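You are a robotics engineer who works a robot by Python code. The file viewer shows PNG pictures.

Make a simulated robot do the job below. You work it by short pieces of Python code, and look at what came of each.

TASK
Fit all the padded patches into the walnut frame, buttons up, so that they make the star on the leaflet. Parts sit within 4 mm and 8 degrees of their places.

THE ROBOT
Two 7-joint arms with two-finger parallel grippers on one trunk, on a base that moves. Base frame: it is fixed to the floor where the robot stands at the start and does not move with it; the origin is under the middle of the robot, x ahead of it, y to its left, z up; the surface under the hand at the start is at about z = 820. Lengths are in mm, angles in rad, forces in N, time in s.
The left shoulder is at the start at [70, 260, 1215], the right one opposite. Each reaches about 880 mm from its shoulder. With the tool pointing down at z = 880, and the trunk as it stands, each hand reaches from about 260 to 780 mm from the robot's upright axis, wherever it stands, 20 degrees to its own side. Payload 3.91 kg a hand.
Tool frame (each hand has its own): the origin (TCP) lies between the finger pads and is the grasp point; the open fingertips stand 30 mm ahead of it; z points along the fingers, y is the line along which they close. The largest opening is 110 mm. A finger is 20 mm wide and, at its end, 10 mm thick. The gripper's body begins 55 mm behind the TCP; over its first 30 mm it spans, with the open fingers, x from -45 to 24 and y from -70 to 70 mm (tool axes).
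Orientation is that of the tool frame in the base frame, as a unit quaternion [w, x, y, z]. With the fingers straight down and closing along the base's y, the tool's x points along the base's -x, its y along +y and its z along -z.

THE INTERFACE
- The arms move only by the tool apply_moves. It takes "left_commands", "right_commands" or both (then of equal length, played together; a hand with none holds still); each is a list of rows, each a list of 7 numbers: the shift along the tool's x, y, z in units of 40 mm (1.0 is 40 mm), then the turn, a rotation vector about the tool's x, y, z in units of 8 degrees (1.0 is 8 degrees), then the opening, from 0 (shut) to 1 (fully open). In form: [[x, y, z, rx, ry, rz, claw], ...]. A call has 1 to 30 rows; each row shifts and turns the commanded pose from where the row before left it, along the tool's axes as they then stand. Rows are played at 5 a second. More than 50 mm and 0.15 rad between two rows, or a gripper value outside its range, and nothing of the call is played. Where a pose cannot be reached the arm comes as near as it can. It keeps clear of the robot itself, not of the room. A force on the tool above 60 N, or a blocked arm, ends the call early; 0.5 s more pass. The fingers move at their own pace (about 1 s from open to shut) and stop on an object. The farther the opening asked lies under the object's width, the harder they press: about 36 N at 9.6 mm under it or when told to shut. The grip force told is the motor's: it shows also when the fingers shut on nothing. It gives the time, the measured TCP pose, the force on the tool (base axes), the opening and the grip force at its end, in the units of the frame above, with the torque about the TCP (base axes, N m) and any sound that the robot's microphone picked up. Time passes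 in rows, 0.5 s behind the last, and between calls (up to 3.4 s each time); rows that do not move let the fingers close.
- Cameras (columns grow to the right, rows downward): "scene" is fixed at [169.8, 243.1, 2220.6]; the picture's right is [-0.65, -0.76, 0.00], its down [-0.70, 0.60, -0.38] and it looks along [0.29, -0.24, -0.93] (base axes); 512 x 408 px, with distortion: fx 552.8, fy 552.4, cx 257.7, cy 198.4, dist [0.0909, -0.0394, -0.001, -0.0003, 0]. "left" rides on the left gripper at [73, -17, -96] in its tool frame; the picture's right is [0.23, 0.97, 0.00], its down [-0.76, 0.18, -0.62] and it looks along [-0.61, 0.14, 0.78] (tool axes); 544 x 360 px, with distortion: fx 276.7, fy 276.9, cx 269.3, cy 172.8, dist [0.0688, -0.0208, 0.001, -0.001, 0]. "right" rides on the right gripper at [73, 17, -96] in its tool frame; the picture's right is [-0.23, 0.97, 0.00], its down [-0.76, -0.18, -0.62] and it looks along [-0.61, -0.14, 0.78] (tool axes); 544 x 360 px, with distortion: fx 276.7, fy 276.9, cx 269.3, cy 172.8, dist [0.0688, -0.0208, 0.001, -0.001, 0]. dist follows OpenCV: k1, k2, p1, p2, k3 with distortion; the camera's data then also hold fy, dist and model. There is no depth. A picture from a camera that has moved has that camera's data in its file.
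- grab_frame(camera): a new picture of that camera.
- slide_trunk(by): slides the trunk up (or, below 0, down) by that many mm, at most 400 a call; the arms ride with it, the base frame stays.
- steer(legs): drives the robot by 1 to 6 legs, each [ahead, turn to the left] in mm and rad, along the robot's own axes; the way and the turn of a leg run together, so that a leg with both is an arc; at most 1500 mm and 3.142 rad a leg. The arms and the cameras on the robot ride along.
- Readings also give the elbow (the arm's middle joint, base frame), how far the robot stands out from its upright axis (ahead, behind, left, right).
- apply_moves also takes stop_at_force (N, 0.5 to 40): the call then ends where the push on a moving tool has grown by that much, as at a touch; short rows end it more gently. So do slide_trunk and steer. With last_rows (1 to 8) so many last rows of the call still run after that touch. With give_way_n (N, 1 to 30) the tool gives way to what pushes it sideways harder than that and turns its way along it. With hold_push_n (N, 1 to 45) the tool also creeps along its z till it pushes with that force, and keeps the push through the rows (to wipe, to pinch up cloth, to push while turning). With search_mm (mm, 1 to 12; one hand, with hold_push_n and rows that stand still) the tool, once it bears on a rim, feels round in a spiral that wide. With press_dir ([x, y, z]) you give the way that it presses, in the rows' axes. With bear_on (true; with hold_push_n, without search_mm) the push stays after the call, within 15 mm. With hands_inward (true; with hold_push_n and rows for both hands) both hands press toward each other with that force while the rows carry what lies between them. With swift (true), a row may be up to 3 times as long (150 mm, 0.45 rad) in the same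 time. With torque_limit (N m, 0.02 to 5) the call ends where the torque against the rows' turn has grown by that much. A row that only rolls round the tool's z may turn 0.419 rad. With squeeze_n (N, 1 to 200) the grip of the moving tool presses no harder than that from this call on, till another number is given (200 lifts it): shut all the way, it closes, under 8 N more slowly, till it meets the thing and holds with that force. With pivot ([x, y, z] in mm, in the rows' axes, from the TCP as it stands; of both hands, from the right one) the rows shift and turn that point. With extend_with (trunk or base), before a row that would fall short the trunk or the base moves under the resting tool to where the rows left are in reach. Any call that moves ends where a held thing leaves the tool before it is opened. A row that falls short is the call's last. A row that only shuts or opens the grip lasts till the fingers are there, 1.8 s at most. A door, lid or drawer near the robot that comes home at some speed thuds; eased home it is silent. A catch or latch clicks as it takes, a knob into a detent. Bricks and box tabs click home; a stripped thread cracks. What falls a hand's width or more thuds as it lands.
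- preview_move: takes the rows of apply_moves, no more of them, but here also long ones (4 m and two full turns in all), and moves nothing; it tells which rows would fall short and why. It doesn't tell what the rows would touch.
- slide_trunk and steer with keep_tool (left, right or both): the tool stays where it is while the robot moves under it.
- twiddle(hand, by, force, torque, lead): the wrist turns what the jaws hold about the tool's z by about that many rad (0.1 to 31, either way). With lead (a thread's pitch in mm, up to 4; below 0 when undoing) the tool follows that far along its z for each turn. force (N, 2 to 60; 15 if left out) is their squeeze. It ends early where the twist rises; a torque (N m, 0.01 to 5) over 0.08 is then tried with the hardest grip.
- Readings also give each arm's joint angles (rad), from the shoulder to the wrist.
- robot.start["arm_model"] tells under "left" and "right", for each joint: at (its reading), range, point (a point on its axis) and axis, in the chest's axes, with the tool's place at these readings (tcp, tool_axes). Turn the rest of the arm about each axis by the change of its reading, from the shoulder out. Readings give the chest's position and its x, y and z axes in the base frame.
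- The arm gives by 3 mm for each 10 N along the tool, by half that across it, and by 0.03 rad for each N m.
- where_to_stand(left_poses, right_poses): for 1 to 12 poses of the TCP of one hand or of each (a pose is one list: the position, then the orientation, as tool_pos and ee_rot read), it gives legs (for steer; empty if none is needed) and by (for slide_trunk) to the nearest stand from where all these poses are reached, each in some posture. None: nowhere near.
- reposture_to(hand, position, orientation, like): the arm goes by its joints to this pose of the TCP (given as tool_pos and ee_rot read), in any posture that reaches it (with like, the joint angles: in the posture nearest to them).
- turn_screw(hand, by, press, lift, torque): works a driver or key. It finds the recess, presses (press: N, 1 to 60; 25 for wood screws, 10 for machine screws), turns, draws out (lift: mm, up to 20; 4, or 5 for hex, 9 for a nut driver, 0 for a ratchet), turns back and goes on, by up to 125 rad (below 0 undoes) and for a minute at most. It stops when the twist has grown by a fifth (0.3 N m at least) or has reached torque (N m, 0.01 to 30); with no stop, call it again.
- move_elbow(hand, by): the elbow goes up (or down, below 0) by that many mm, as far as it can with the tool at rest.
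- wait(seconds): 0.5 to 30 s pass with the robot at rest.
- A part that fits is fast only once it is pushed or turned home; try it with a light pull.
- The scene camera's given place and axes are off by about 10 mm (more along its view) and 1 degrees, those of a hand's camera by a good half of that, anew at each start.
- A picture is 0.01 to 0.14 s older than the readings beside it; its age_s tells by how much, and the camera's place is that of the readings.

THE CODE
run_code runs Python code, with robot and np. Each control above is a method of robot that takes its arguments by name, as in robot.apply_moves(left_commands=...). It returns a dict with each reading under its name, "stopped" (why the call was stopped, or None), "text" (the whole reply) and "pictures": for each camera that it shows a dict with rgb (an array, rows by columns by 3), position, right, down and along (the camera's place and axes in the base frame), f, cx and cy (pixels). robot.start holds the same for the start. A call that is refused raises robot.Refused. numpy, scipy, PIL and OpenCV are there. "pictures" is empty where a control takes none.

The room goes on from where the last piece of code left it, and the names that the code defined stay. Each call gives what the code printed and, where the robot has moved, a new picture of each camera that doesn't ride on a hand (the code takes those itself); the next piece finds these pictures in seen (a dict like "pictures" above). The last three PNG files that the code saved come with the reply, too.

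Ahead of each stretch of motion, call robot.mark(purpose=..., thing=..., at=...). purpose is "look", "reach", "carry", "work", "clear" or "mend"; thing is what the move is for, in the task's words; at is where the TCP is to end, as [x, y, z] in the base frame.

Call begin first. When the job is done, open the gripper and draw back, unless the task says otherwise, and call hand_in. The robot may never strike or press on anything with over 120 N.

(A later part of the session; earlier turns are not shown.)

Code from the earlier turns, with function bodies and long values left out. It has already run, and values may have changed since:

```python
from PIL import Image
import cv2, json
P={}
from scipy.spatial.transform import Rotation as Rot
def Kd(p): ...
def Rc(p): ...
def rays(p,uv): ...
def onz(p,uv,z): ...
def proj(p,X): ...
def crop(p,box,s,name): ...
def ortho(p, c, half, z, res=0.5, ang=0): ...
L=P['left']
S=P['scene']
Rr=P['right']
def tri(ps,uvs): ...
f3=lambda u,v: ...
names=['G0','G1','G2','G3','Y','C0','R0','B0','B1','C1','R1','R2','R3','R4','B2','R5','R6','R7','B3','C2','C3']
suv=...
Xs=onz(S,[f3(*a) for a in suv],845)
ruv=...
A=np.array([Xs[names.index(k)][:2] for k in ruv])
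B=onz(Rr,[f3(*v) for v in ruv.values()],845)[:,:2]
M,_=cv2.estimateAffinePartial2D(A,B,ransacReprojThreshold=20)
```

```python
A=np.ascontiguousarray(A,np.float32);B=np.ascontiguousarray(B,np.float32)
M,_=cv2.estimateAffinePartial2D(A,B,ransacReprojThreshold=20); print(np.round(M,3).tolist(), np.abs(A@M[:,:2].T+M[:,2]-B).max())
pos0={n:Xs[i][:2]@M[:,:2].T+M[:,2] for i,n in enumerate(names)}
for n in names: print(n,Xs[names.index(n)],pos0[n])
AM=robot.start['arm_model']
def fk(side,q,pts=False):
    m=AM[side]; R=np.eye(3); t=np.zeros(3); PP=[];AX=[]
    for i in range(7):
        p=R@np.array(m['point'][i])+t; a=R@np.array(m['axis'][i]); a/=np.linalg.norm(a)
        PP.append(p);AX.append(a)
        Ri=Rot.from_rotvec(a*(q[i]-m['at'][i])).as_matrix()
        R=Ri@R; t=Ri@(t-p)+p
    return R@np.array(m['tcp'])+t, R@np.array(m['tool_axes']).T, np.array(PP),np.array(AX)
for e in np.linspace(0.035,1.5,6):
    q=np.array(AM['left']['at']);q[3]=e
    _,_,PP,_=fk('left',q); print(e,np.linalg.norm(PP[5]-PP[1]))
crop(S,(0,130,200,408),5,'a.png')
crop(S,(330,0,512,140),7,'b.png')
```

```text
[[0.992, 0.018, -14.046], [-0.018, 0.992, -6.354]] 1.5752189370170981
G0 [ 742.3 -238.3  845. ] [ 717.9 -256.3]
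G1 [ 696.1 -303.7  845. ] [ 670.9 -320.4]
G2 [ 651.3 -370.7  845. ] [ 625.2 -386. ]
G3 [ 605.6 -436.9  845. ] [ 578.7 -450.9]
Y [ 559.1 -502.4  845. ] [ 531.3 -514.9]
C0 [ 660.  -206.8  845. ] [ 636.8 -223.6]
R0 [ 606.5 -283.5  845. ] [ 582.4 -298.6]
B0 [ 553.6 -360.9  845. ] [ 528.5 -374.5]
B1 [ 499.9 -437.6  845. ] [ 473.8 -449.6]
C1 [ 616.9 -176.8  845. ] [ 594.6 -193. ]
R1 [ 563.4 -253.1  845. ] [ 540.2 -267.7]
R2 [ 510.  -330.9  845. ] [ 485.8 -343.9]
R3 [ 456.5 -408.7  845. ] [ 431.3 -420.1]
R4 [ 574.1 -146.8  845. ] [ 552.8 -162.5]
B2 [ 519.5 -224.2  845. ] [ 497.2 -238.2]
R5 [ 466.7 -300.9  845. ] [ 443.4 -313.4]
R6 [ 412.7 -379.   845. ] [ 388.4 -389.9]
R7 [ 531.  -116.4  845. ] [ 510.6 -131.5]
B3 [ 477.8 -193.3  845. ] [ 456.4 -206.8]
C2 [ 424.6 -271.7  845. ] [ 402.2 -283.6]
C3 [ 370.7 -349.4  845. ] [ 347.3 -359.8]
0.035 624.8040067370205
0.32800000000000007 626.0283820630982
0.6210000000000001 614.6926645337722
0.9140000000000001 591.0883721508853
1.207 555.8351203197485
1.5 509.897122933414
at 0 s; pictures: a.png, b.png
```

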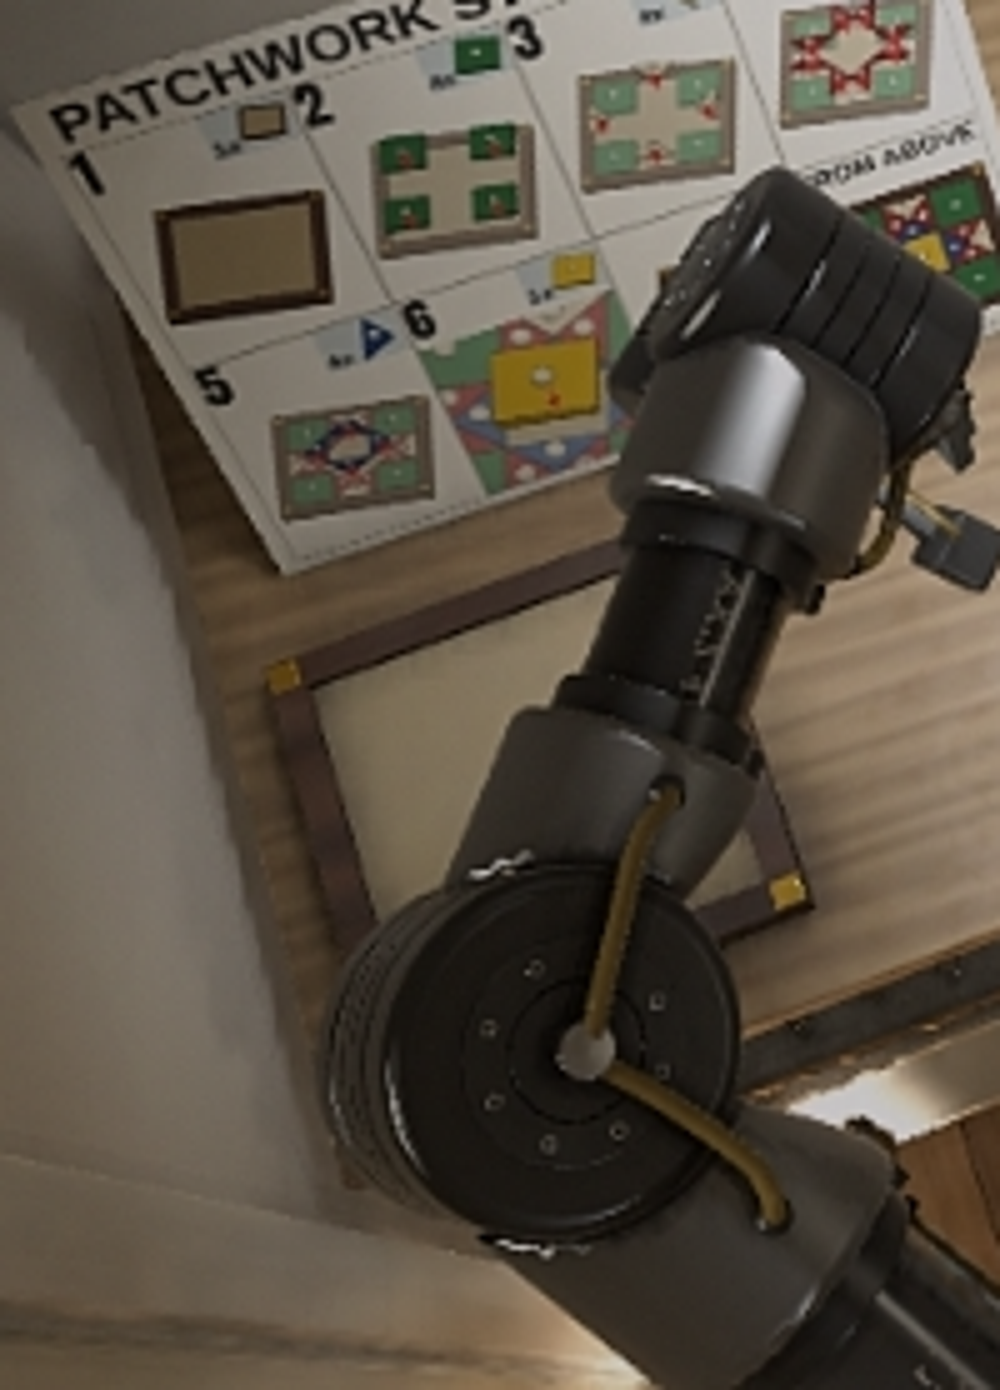

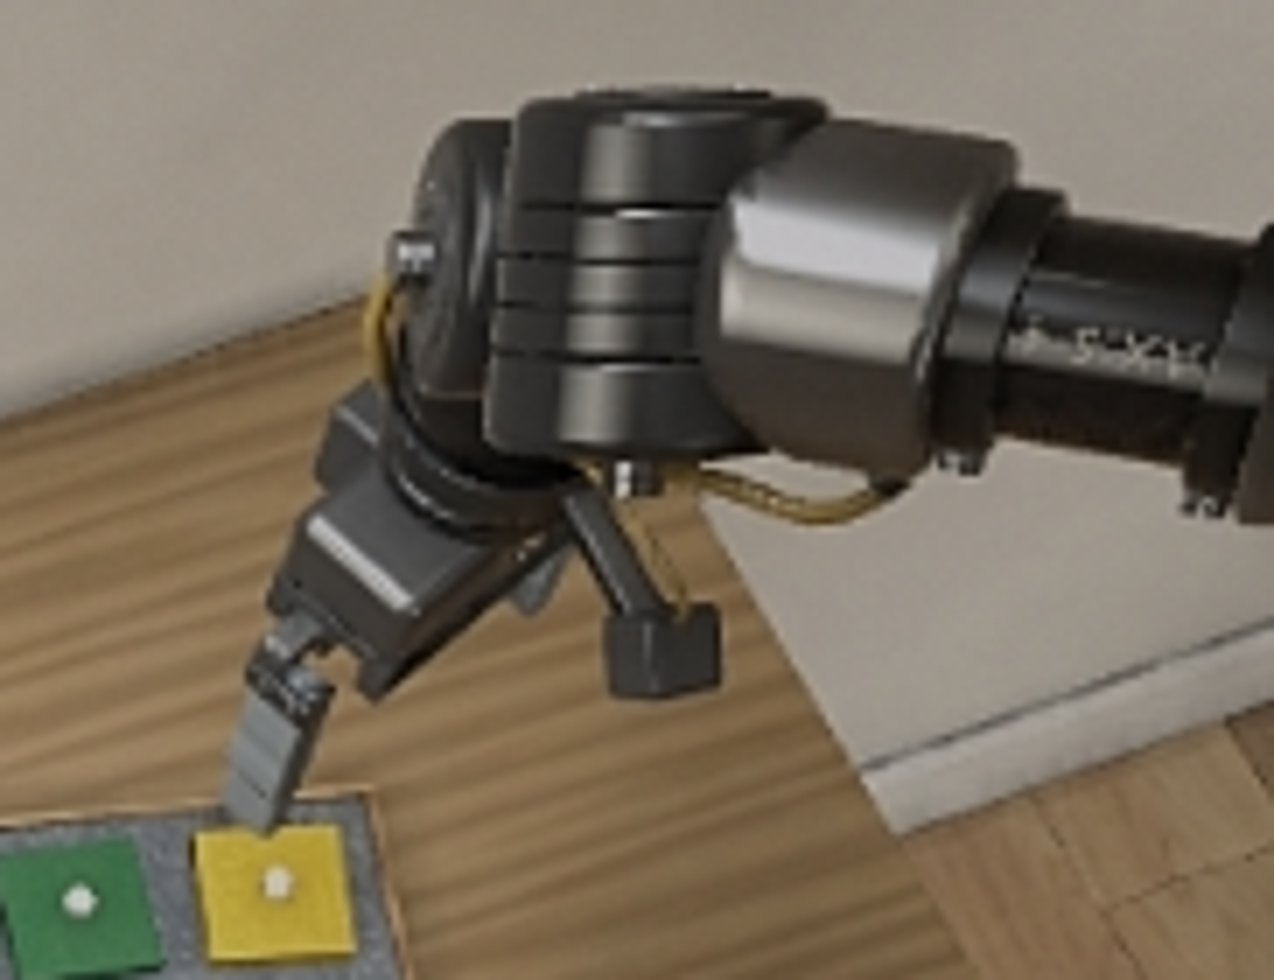

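```python
def enh(p,box,s,name,lo=2,hi=98):
    a=p['rgb'][box[1]:box[3],box[0]:box[2]].astype(float)
    l,h=np.percentile(a,lo),np.percentile(a,hi)
    a=np.clip((a-l)/(h-l),0,1)**0.8*255
    im=Image.fromarray(a.astype(np.uint8)); im.resize((im.width*s,im.height*s),Image.BICUBIC).save(name)
enh(S,(0,250,160,408),8,'a.png')
enh(L,(384,0,544,160),8,'b.png')
def Rtool(yaw,tilt=0.0):
    # yaw: heading of the tool's -x (away from the camera); yaw 0 = start pose
    return Rot.from_euler('z',yaw).as_matrix()@np.diag([-1.,1,-1])@Rot.from_euler('y',tilt).as_matrix()
def quat(R):
    q=Rot.from_matrix(R).as_quat(); return [q[3],q[0],q[1],q[2]]
def Rq(q): return Rot.from_quat([q[1],q[2],q[3],q[0]]).as_matrix()
rad=np.radians
poses=[[727,349,870]+quat(Rtool(rad(70))),[610,390,870]+quat(Rtool(rad(70))),[531,-515,870]+quat(Rtool(rad(-36))),[718,-256,870]+quat(Rtool(rad(-36))),[347,-360,870]+quat(Rtool(rad(-36))),[510,-131,870]+quat(Rtool(rad(-36)))]
print(robot.where_to_stand(left_poses=poses))
```

```text
{'stopped': None, 'text': 'legs: [[0.0, -1.571], [75.0, 0.0], [0.0, 0.524]]\nby: -300.0', 'legs': [[0.0, -1.571], [75.0, 0.0], [0.0, 0.524]], 'by': -300.0, 'pictures': {}}
at 0 s; pictures: scene, a.png, b.png
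```

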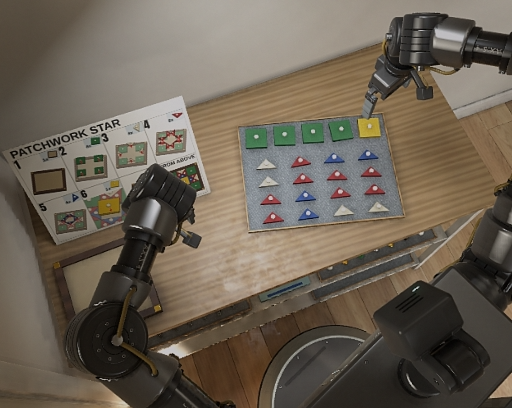

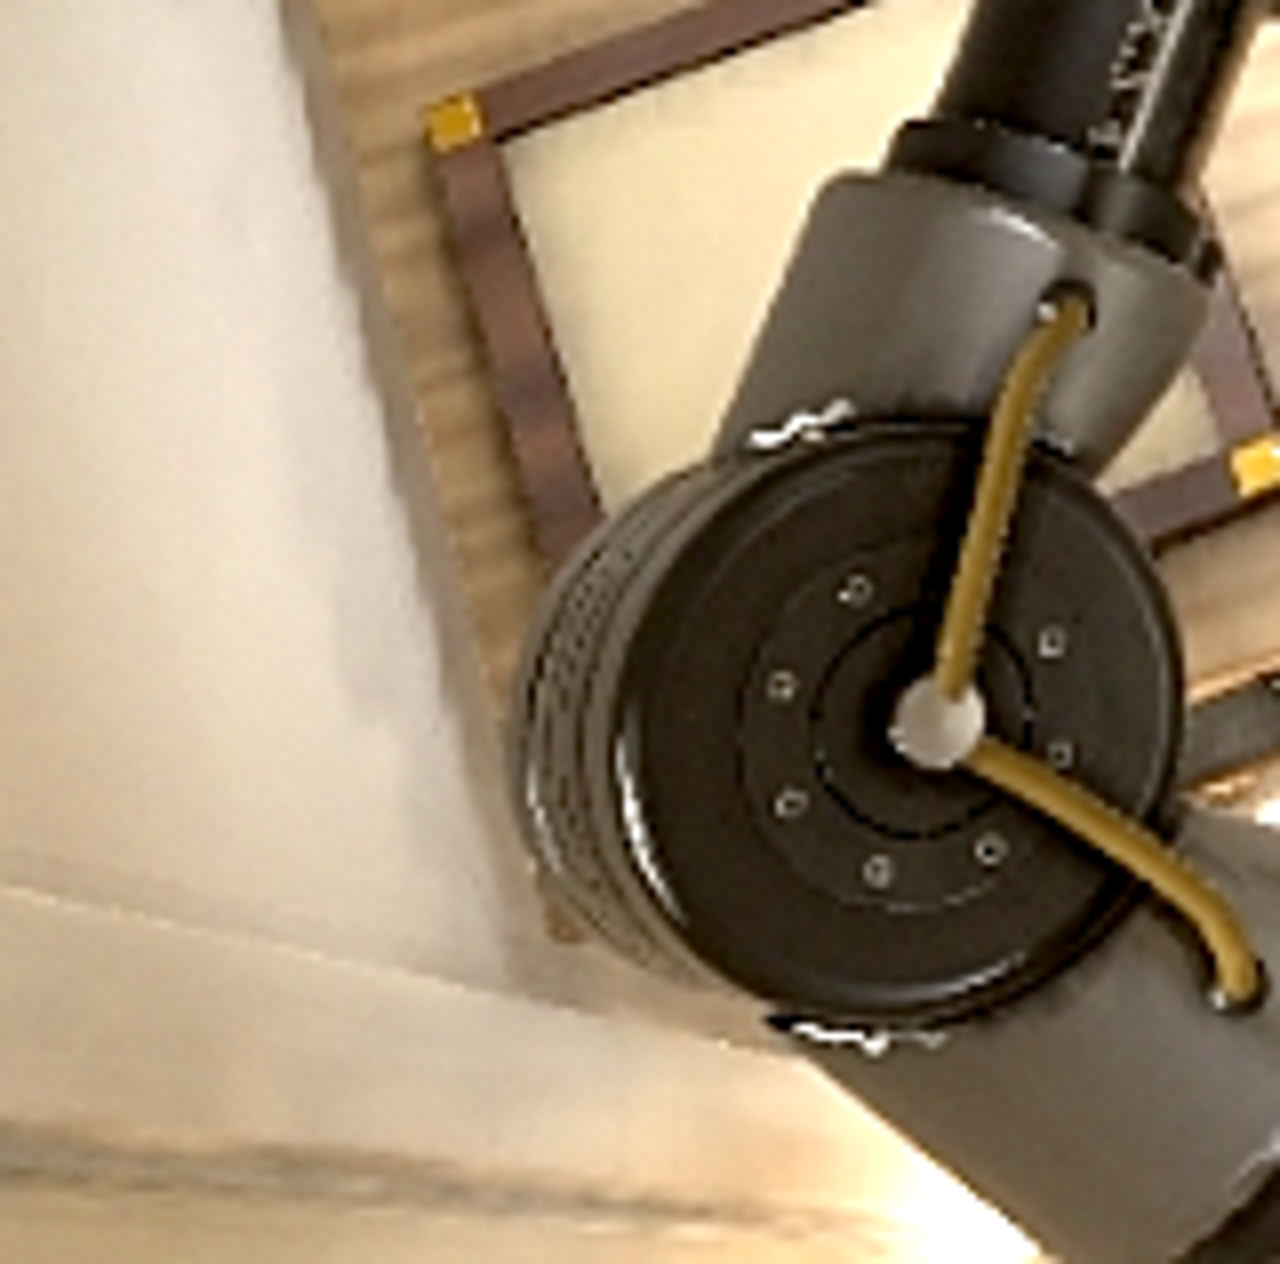

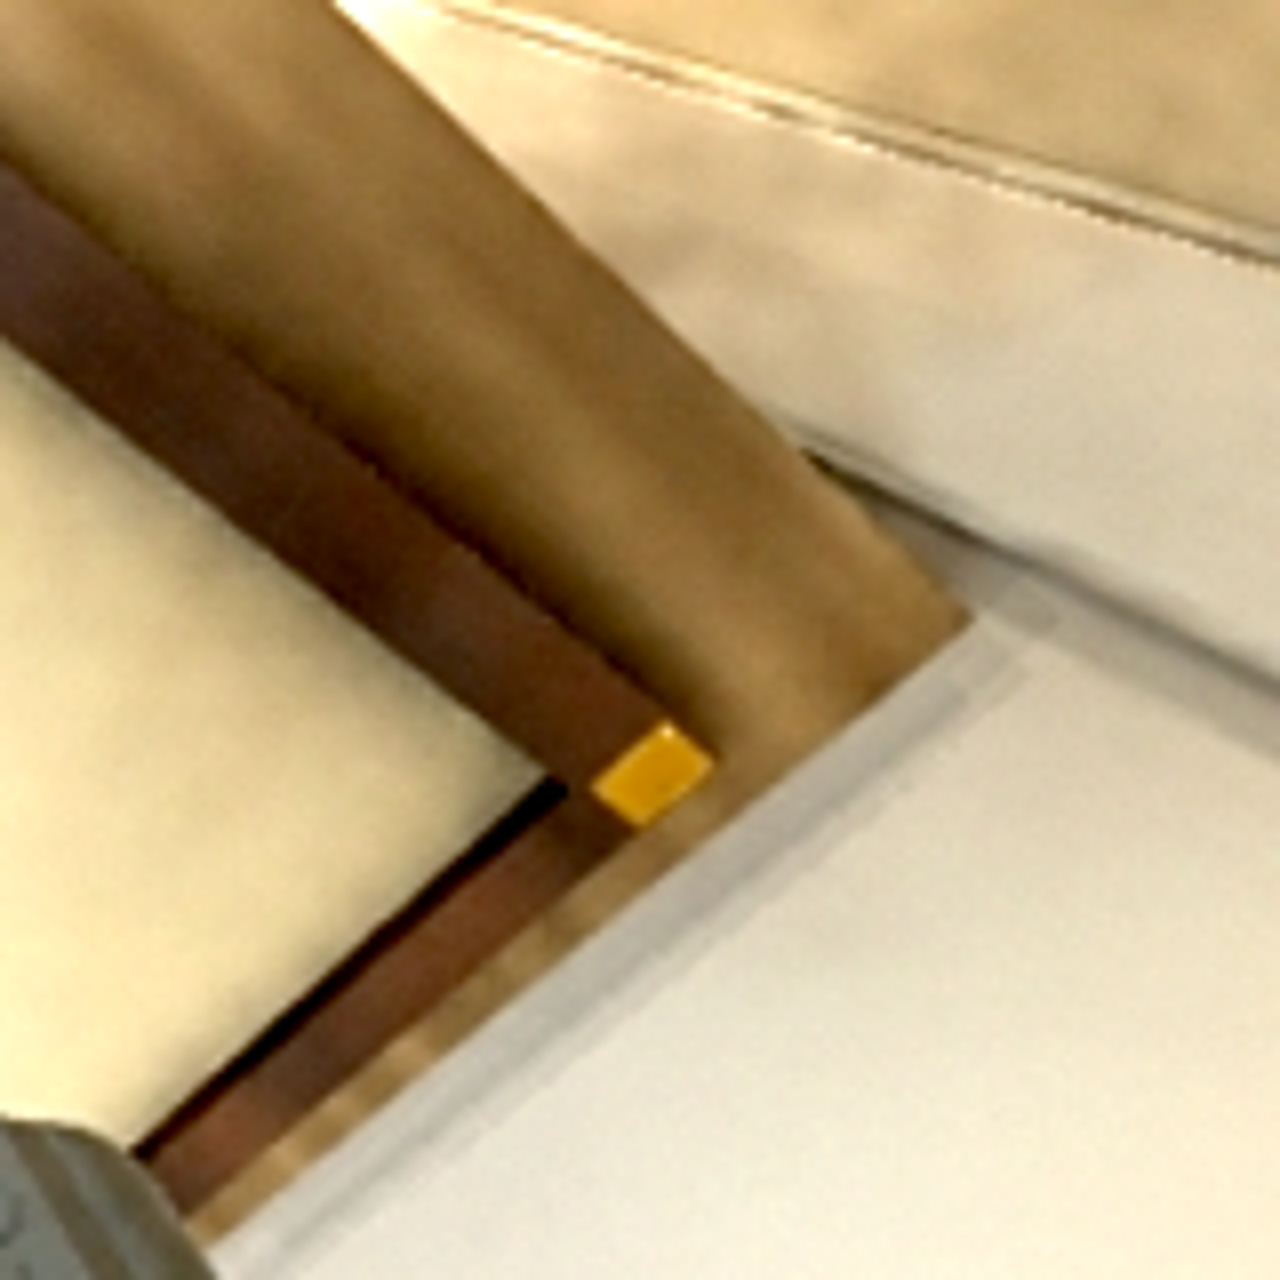

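```python
from scipy.optimize import least_squares
# correct scene cam with hand-camera points
W=list(onz(Rr,[f3(*v) for v in ruv.values()],845)); U=[f3(*suv[names.index(k)]) for k in ruv]
W+=list(onz(L,[f3(1088,37),f3(1090,555)],837)); U+=[f3(473,925),f3(171,796)]
W+=list(onz(L,[f3(1515,235)],820)); U+=[(552/8,250+940/8)]
W=np.array(W);U=np.array(U)
def adj(p,x):
    q=dict(p); R=Rot.from_rotvec(x[3:6]).as_matrix()@Rc(p); q['position']=p['position']+x[:3]; q['right'],q['down'],q['along']=R.T; return q
s=least_squares(lambda x:np.r_[(proj(adj(S,x),W)-U).ravel()/2,x[:3]/10,x[3:]/0.017],np.zeros(6))
S2=adj(S,s.x); sx=s.x; print(s.x[:3],np.degrees(s.x[3:]),np.abs(proj(S2,W)-U).max())
TA=rad(-19.0); nT=np.array([np.cos(TA),np.sin(TA)]); lT=np.array([-np.sin(TA),np.cos(TA)])
def nl(X): X=np.atleast_2d(X); return np.c_[X[:,:2]@nT,X[:,:2]@lT]
a=rays(S2,[(0,250+888/8),(750/8,250+1047/8)]); b=rays(L,[(384+810/8,455/8),(384+1275/8,695/8)])
print(np.degrees(np.arctan2(a[:,1],a[:,0])),np.degrees(np.arctan2(b[:,1],b[:,0])))
for i in range(2):
  for j in range(2):
    t=np.linalg.solve(np.c_[a[i,:2],-b[j,:2]],(L['position']-S2['position'])[:2]); X=S2['position'][:2]+a[i,:2]*t[0]; print(X,nl(X))
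print('table left',nl(onz(L,[f3(1515,235),f3(1010,650),f3(1280,2)],820)))
print('frame',nl(onz(L,[f3(1088,37),f3(1396,289),f3(1090,555),f3(815,404)],837)))
print('table front (scene)',nl(onz(S2,[f3(450,1015),f3(1450,625)],820)))
print('leg foot',nl(onz(S2,[f3(1250,803)],0)), 'base rim', onz(S2,[f3(1000,977),f3(778,1200),f3(870,1020)],250))
print('back wall foot',nl(onz(S2,[f3(1375,357),f3(1535,305)],0)))
print('leaflet low',nl(onz(S2,[f3(170,735),f3(633,577)],822)))
print(tri([S2,Rr],[f3(546,288),f3(1632,600)]))
crop(S,(130,200,490,408),4,'a.png')
```

```text
[-4.4 -1.5  6.2] [-0.2  0.5 -1. ] 1.1816158344702785
[35.4 34.7] [80.9 80.7]
[544.3 510.7] [[348.4 660.1]]
[545.8 511.8] [[349.5 661.7]]
[543.1 503.3] [[349.6 652.7]]
[544.6 504.4] [[350.7 654.2]]
table left [[363.2 644.9]
 [719.7 635.6]
 [357.7 468.4]]
frame [[408.  403.9]
 [409.2 607.5]
 [613.7 605.6]
 [612.9 401. ]]
table front (scene) [[ 352.4  445.4]
 [ 338.1 -494.3]]
leg foot [[ 365.8 -561.1]] base rim [[ 214.  -174.6  250. ]
 [ 204.2  181.2  250. ]
 [ 278.4  -26.9  250. ]]
back wall foot [[  911.1 -1069.1]
 [  897.3 -1335.8]]
leaflet low [[672.7 593.6]
 [660.3 169.5]]
(array([ 813.8, -105.1,  995.2]), [array([ 5.5, 21.4]), array([-10. ,  36.3])])
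at 0 s; pictures: a.png
```

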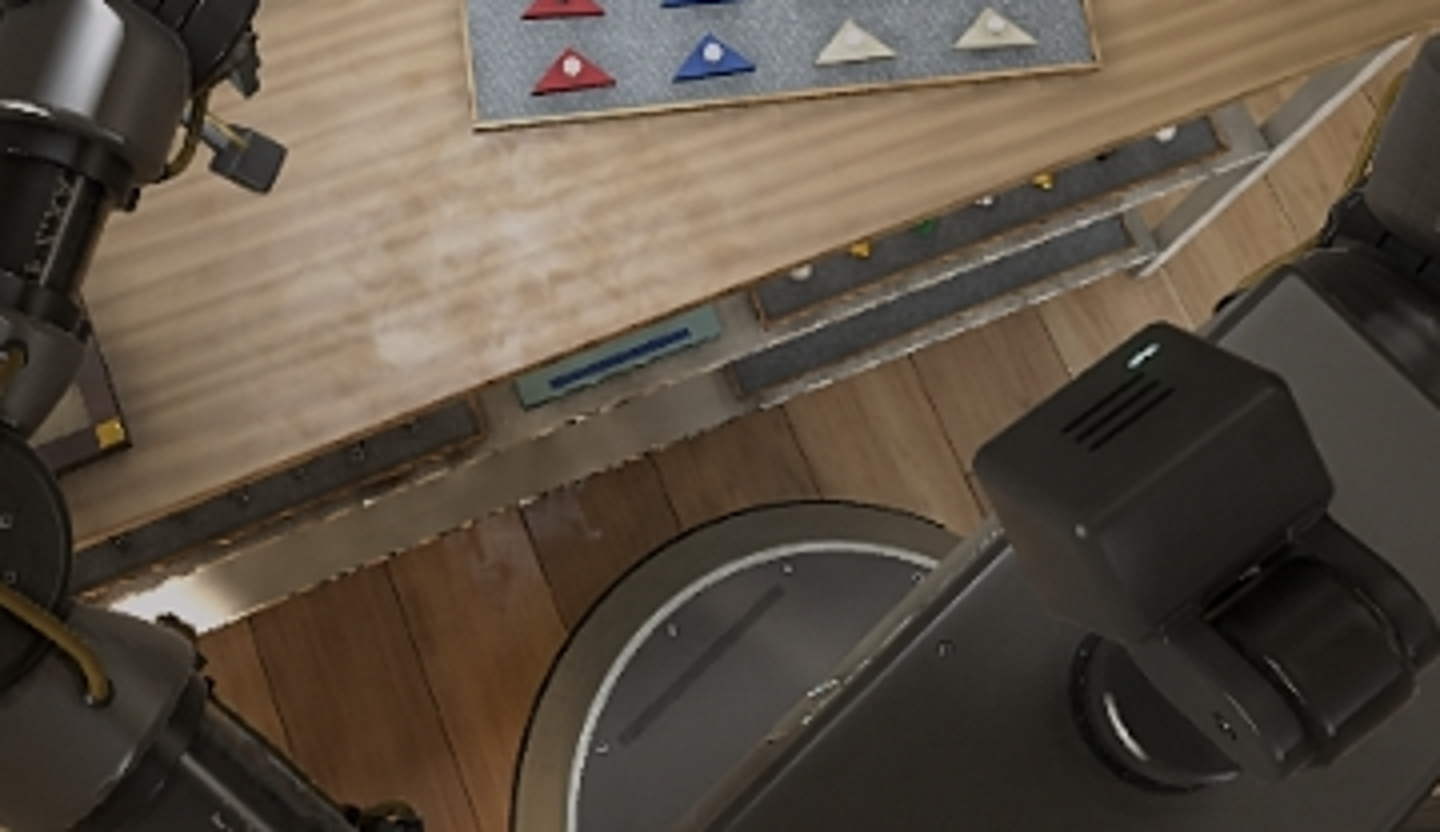

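```python
rng_=np.array(AM['left']['range'])
def ik(Pt,Rt,q0,iters=60,center=0.15):
    q=q0.copy(); mid=rng_.mean(1); hw=(rng_[:,1]-rng_[:,0])/2
    for it in range(iters):
        p,R,PP,AX=fk('left',q)
        e=np.r_[(Pt-p)/300,Rot.from_matrix(Rt@R.T).as_rotvec()]
        J=np.r_[np.cross(AX,p-PP).T/300,AX.T]
        Ji=J.T@np.linalg.inv(J@J.T+1e-4*np.eye(6))
        g=-((q-mid)/hw)**3/hw; g[6]=0
        dq=Ji@e+(np.eye(7)-Ji@J)@g*(center if it<iters-8 else 0)
        dq*=min(1,0.4/np.abs(dq).max()); q=q+dq; q[:6]=np.clip(q[:6],rng_[:6,0],rng_[:6,1])
    p,R,PP,AX=fk('left',q)
    return q,np.linalg.norm(Pt-p)+300*np.linalg.norm(Rot.from_matrix(Rt@R.T).as_rotvec()),PP
def study(cx,cy,hd,cz,verbose=False):
    Rb=Rot.from_euler('z',rad(hd)).as_matrix(); o=np.array([cx,cy,cz])
    pts={'FL':(727,349,70),'NL':(610,390,70),'NR':(569,273,70),'Y':(531,-515,-36),'G3':(579,-451,-36),'G0':(718,-256,-36),'C3':(347,-360,-36),'R7':(510,-131,-36)}
    out=[]
    for k,(x,y,yaw) in pts.items():
        q,e,PP=ik(Rb.T@(np.array([x,y,870])-o),Rb.T@Rtool(rad(yaw)),np.array(AM['left']['at']))
        out.append((k,e,q))
        if verbose: print(k,round(e,1),np.round(q,2).tolist(),(Rb@PP[3]+o))
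    return out
for st in [(0,-75,-60,1115),(0,-75,-60,1015),(25,-54,-65,1115),(10,-75,-50,1115)]:
    print(st,nl(np.array(st[:2]))); study(*st,True)
```

```text
(0, -75, -60, 1115) [[ 24.4 -70.9]]
FL 0.0 [0.75, 2.08, -1.69, 1.19, -0.84, 0.64, 3.18] [ 505.1  262.3 1227.2]
NL 0.0 [0.91, 2.36, -1.87, 1.52, -0.78, 0.48, 3.13] [ 409.   312.5 1260. ]
NR 0.0 [0.81, 2.44, -1.73, 2.02, -0.72, 0.24, 3.47] [ 393.2  300.2 1297. ]
Y 0.0 [1.85, 0.27, -2.22, 1.16, -1.15, 0.47, 2.89] [ 508.8 -279.4 1200.2]
G3 0.0 [1.89, 0.48, -2.2, 1.34, -1.16, 0.38, 2.84] [ 559.9 -219.9 1206.2]
G0 0.0 [1.97, 1.0, -2.19, 1.45, -1.31, 0.24, 2.41] [ 631.8  -39.5 1185.3]
C3 0.0 [1.97, 0.36, -2.06, 2.2, -1.09, 0.11, 3.76] [ 525.2 -246.1 1241.4]
R7 19.1 [2.04, 1.3, -2.03, 2.51, -1.47, 0.06, 3.21] [ 629.7   70.  1159.6]
(0, -75, -60, 1015) [[ 24.4 -70.9]]
FL 0.0 [0.51, 2.2, -1.5, 1.18, -0.9, 0.82, 3.14] [ 493.5  238.8 1188.7]
NL 0.0 [0.75, 2.47, -1.67, 1.51, -0.92, 0.65, 3.07] [ 389.8  289.9 1215.6]
NR 525.1 [2.97, 1.18, 0.89, 1.43, -1.47, 2.01, 0.49] [ 572.4  172.8 1137.4]
Y 0.0 [2.06, 0.22, -2.34, 1.16, -1.16, 0.69, 2.88] [ 484.  -268.9 1171.8]
G3 0.0 [2.11, 0.43, -2.32, 1.34, -1.19, 0.59, 2.83] [ 534.8 -210.  1179. ]
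G0 0.0 [2.27, 0.91, -2.41, 1.44, -1.38, 0.43, 2.39] [ 610.5  -40.  1157.4]
C3 0.0 [2.2, 0.4, -1.99, 2.2, -1.1, 0.38, 3.76] [ 513.2 -203.2 1217.6]
R7 26.2 [2.63, 1.22, -2.29, 2.51, -1.47, 0.43, 3.22] [ 607.1   90.  1136.4]
(25, -54, -65, 1115) [[ 41.2 -42.9]]
FL 0.0 [0.88, 2.23, -1.83, 1.33, -0.82, 0.57, 3.2] [ 509.7  275.9 1240.9]
NL 0.0 [0.96, 2.5, -1.97, 1.61, -0.76, 0.44, 3.13] [ 414.9  316.8 1268.6]
NR 0.0 [0.82, 2.55, -1.87, 2.1, -0.64, 0.2, 3.47] [ 408.4  295.2 1311.8]
Y 0.0 [1.87, 0.36, -2.2, 1.26, -1.15, 0.42, 2.98] [ 537.4 -281.2 1204.6]
G3 0.0 [1.91, 0.56, -2.19, 1.44, -1.17, 0.34, 2.94] [ 589.6 -221.4 1208.5]
G0 0.0 [1.99, 1.12, -2.15, 1.59, -1.37, 0.17, 2.51] [ 664.4  -28.9 1176.2]
C3 0.0 [1.97, 0.38, -2.06, 2.23, -1.09, 0.1, 3.86] [ 536.5 -267.  1241.9]
R7 83.7 [2.09, 1.34, -2.07, 2.51, -1.47, 0.06, 3.37] [ 663.2   49.6 1158.3]
(10, -75, -50, 1115) [[ 33.9 -67.7]]
FL 0.0 [0.44, 1.98, -1.24, 1.3, -0.91, 0.55, 3.25] [ 500.3  303.4 1231.6]
NL 0.0 [0.73, 2.23, -1.61, 1.66, -0.78, 0.42, 3.26] [ 407.8  349.7 1269.7]
NR 0.0 [0.69, 2.28, -1.44, 2.1, -0.8, 0.18, 3.6] [ 400.5  342.8 1289.3]
Y 0.0 [1.81, -0.08, -2.36, 0.85, -1.07, 0.7, 2.82] [ 453.4 -276.8 1184.3]
G3 0.0 [1.84, 0.16, -2.23, 1.08, -1.14, 0.51, 2.76] [ 520.2 -219.3 1197.3]
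G0 0.0 [1.91, 0.69, -2.22, 1.32, -1.21, 0.36, 2.42] [ 614.4  -47.2 1198.6]
C3 0.0 [1.95, 0.15, -2.02, 2.02, -1.06, 0.17, 3.65] [ 504.5 -217.  1241.8]
R7 0.0 [2.04, 0.97, -2.14, 2.42, -1.26, 0.04, 3.2] [ 621.9   63.4 1206.4]
at 0 s; pictures: none, as the robot has not moved
```

```python
def study2(cx,cy,hd,cz,verbose=False):
    Rb=Rot.from_euler('z',rad(hd)).as_matrix(); o=np.array([cx,cy,cz])
    seq=[('G0',718,-256),('G3',579,-451),('Y',531,-515),('C3',347,-360),('C2',402,-284),('B3',456,-207),('R7',510,-131),('mid',610,0),('mid2',620,150),('NR',569,273),('NL',610,390),('FL',727,349)]
    worst=[]
    for z in (865,925):
        q=np.array(AM['left']['at'])
        for k,x,y in seq:
            q,e,PP=ik(Rb.T@(np.array([x,y,z])-o),Rb.T@Rtool(rad(-36)),q,iters=30)
            m=np.minimum(q-rng_[:,0],rng_[:,1]-q)[:6]; m[3]=min(rng_[3,1]-q[3],q[3]-0.6)
            worst.append((round(m.min()-e/100,2),k,z,int(m.argmin())+1))
            if verbose and z==865: print(k,round(e,1),np.round(q,2).tolist(),(Rb@PP[3]+o))
    return sorted(worst)[:4]
for st in [(25,-43,-60),(26,-37,-55),(-18,-87,-55),(-9,-109,-50),(0,-75,-55),(-10,-60,-60),(0,0,-72),(-20,-120,-45)]:
    for cz in (1215,1160):
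        print(st,cz,nl(np.array(st[:2]))[0],study2(*st,cz))
```

```text
(25, -43, -60) 1215 [ 37.6 -32.5] [(np.float64(-0.03), 'mid', 925, 5), (np.float64(0.01), 'R7', 925, 4), (np.float64(0.07), 'B3', 925, 4), (np.float64(0.11), 'R7', 865, 4)]
(25, -43, -60) 1160 [ 37.6 -32.5] [(np.float64(-0.6), 'mid', 925, 5), (np.float64(-0.31), 'R7', 925, 4), (np.float64(0.01), 'mid', 865, 5), (np.float64(0.02), 'B3', 925, 4)]
(26, -37, -55) 1215 [ 36.6 -26.5] [(np.float64(-0.07), 'mid', 925, 5), (np.float64(0.03), 'Y', 865, 4), (np.float64(0.09), 'R7', 925, 4), (np.float64(0.13), 'Y', 925, 4)]
(26, -37, -55) 1160 [ 36.6 -26.5] [(np.float64(-1.09), 'mid', 925, 5), (np.float64(0.0), 'mid', 865, 5), (np.float64(0.04), 'R7', 925, 4), (np.float64(0.1), 'R7', 865, 4)]
(-18, -87, -55) 1215 [ 11.3 -88.1] [(np.float64(-0.11), 'mid', 925, 5), (np.float64(0.13), 'B3', 925, 4), (np.float64(0.13), 'R7', 925, 4), (np.float64(0.21), 'mid', 865, 5)]
(-18, -87, -55) 1160 [ 11.3 -88.1] [(np.float64(-1.14), 'mid', 925, 5), (np.float64(-0.02), 'mid', 865, 5), (np.float64(0.08), 'B3', 925, 4), (np.float64(0.08), 'R7', 925, 4)]
(-9, -109, -50) 1215 [  27. -106.] [(np.float64(-0.15), 'mid', 925, 5), (np.float64(0.13), 'B3', 925, 4), (np.float64(0.13), 'R7', 925, 4), (np.float64(0.19), 'mid', 865, 5)]
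(-9, -109, -50) 1160 [  27. -106.] [(np.float64(-1.38), 'mid', 925, 5), (np.float64(-0.04), 'mid', 865, 5), (np.float64(0.08), 'B3', 925, 4), (np.float64(0.08), 'R7', 925, 4)]
(0, -75, -55) 1215 [ 24.4 -70.9] [(np.float64(-0.16), 'mid', 925, 5), (np.float64(0.09), 'R7', 925, 4), (np.float64(0.12), 'B3', 925, 4), (np.float64(0.19), 'R7', 865, 4)]
(0, -75, -55) 1160 [ 24.4 -70.9] [(np.float64(-1.32), 'mid', 925, 5), (np.float64(-0.07), 'mid', 865, 5), (np.float64(0.04), 'R7', 925, 4), (np.float64(0.07), 'B3', 925, 4)]
(-10, -60, -60) 1215 [ 10.1 -60. ] [(np.float64(0.03), 'mid', 925, 5), (np.float64(0.09), 'R7', 925, 4), (np.float64(0.1), 'B3', 925, 4), (np.float64(0.19), 'R7', 865, 4)]
(-10, -60, -60) 1160 [ 10.1 -60. ] [(np.float64(-0.13), 'mid', 925, 5), (np.float64(0.03), 'R7', 925, 4), (np.float64(0.04), 'mid', 865, 5), (np.float64(0.05), 'B3', 925, 4)]
(0, 0, -72) 1215 [0. 0.] [(np.float64(0.02), 'R7', 925, 5), (np.float64(0.07), 'B3', 925, 4), (np.float64(0.08), 'NL', 865, 3), (np.float64(0.13), 'R7', 865, 4)]
(0, 0, -72) 1160 [0. 0.] [(np.float64(-0.53), 'R7', 925, 4), (np.float64(0.01), 'B3', 925, 4), (np.float64(0.01), 'NR', 925, 2), (np.float64(0.03), 'R7', 865, 5)]
(-20, -120, -45) 1215 [  20.2 -120. ] [(np.float64(-0.06), 'FL', 865, 4), (np.float64(0.04), 'mid', 925, 5), (np.float64(0.06), 'Y', 865, 4), (np.float64(0.07), 'mid2', 925, 5)]
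(-20, -120, -45) 1160 [  20.2 -120. ] [(np.float64(-0.38), 'mid', 925, 5), (np.float64(0.0), 'mid2', 925, 5), (np.float64(0.05), 'mid', 865, 5), (np.float64(0.08), 'mid2', 865, 5)]
at 0 s; pictures: none, as the robot has not moved
```

```python
LOG=[]
def rd(r,h='left'):
    print('t',r.get('time_s'),'stop',r['stopped'],'pos',r[h+'_tool_pos'],'rot',r[h+'_ee_rot'],'F',r[h+'_contact_force'],'open',r[h+'_opening'],'grip',r[h+'_gripper_force'],'q',r[h+'_joint angles'])
SH={}
def shot(name,cam='left',save=True,s=3):
    r=robot.grab_frame(camera=cam); p=r['pictures'][cam]; SH[name]=p
    if save:
        im=Image.fromarray(p['rgb']); im.resize((im.width*s,im.height*s),Image.BICUBIC).save(f'{name}.png')
    return p
robot.mark(purpose='reach',thing='green patch in the tray',at=[394,-467,1137])
r=robot.steer(legs=[[-35,-0.524]])
print(r['text'])
p=shot('l1'); shot('r1','right')
print(robot.grab_frame(camera='left').keys())
```

```text
time_s: 2.3
left_tool_pos: [518.6, -143.3, 1137.6]
left_ee_rot: [0.0, 0.256, 0.967, 0.0]
left_contact_force: [-0.2, 0.3, 0.4]
left_torque: [-0.01, -0.01, 0.0]
left_opening: 110.0
left_gripper_force: 0.1
left_joint angles: [2.114, 0.251, -1.876, 1.492, -1.461, 0.536, 2.759]
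left_elbow: [469.3, 98.8, 1400.7]
right_tool_pos: [170.1, -592.5, 1169.8]
right_ee_rot: [-0.001, 0.255, 0.967, 0.0]
right_contact_force: [0.4, 0.2, 0.3]
right_torque: [-0.02, -0.02, 0.0]
right_opening: 110.0
right_gripper_force: 0.0
right_joint angles: [-0.447, 2.499, 0.398, 1.824, -1.072, 0.71, 2.417]
right_elbow: [-69.8, -521.0, 1483.8]
trunk travel left (down, up): [-725.0, 215.0]
robot x, y, heading: [-32.3, 8.0, -0.515]
stands out: [605.0, 284.0, 399.0, 560.0]
chest position: [-32.9, 9.0, 1214.9]
chest axes: [[0.8694, -0.4941, 0.0002], [0.4941, 0.8694, 0.0008], [-0.0006, -0.0006, 1.0]]
dict_keys(['stopped', 'text', 'taken', 'pictures'])
at 2 s; pictures: scene, l1.png, r1.png
```

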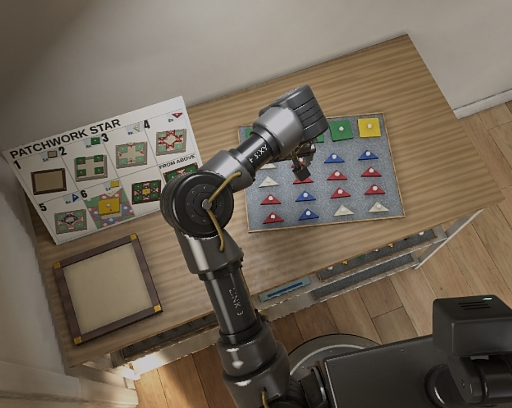

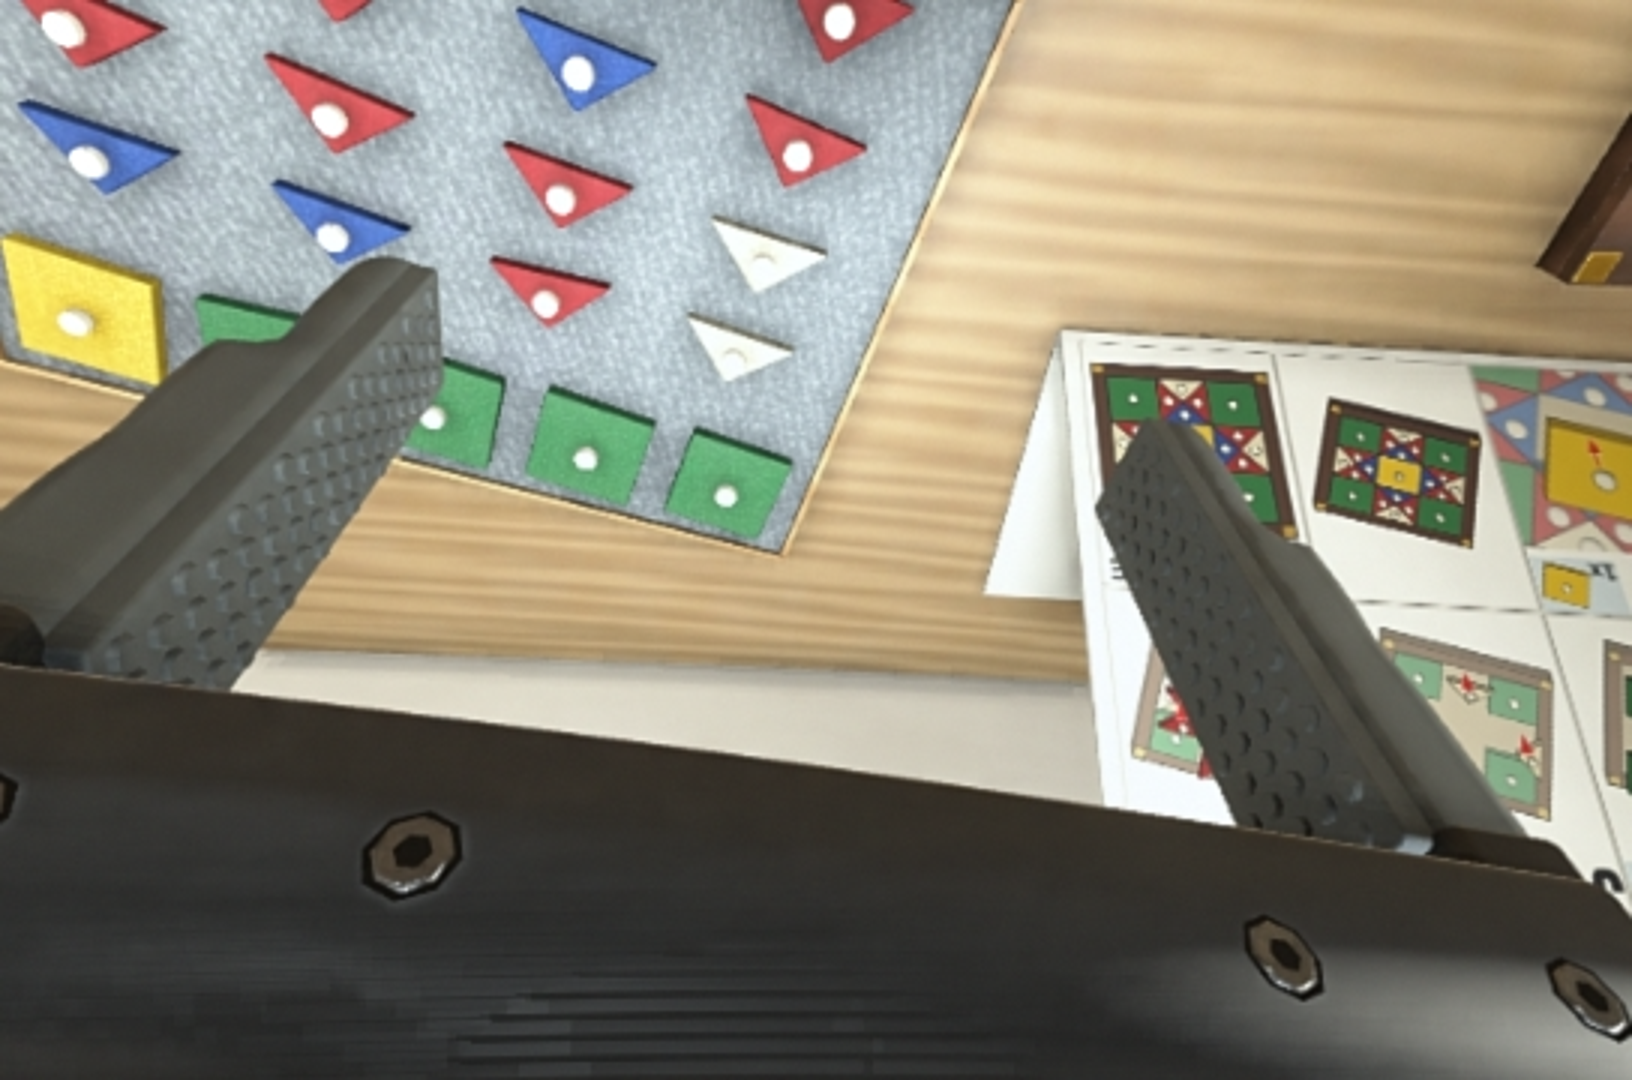

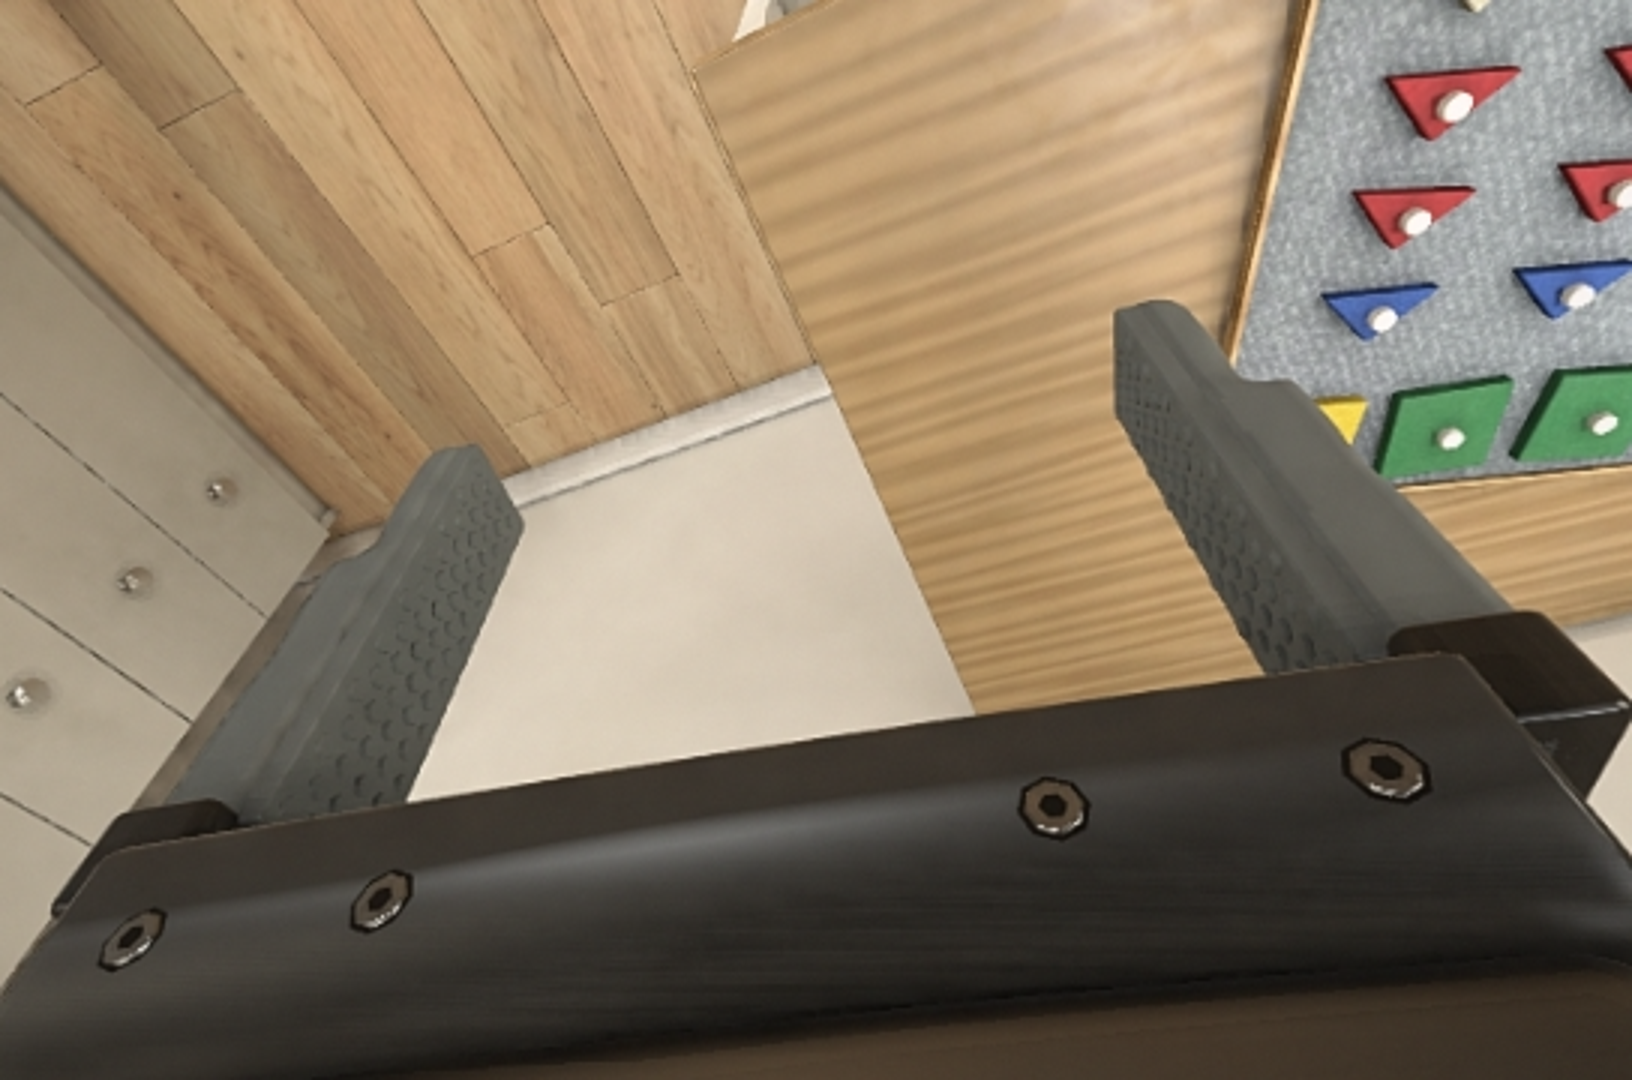

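```python
SH['l0']=L; SH['r0']=Rr; SH['s0']=S; SH['s1']=seen['scene']
print('drawers foot',nl(onz(SH['r1'],[f3(335,530),f3(0,180)],0)))
print('right tool at the end',nl(np.array([-134,-680])))
crop(SH['s1'],(0,90,220,360),6,'a.png')
print(tri([S2,SH['l1']],[f3(633,577),f3(1062,330)]))
# leaflet top corner along its right edge
X0=onz(SH['l1'],[f3(1062,330)],822)[0]; print(nl(X0))
for z in (950,1000,1030,1060): print(z,nl(onz(S2,[f3(546,288)],z)))
```

```text
drawers foot [[  864.7 -1728. ]
 [  184.3 -1682.3]]
right tool at the end [[  94.7 -686.6]]
(array([675.6, -52.6, 827.8]), [array([0.2, 0.7]), array([-0.3,  1.2])])
[[656.6 172.2]]
950 [[897.  152.6]]
1000 [[864.9 157.7]]
1030 [[845.7 160.7]]
1060 [[826.4 163.8]]
at 2 s; pictures: a.png
```

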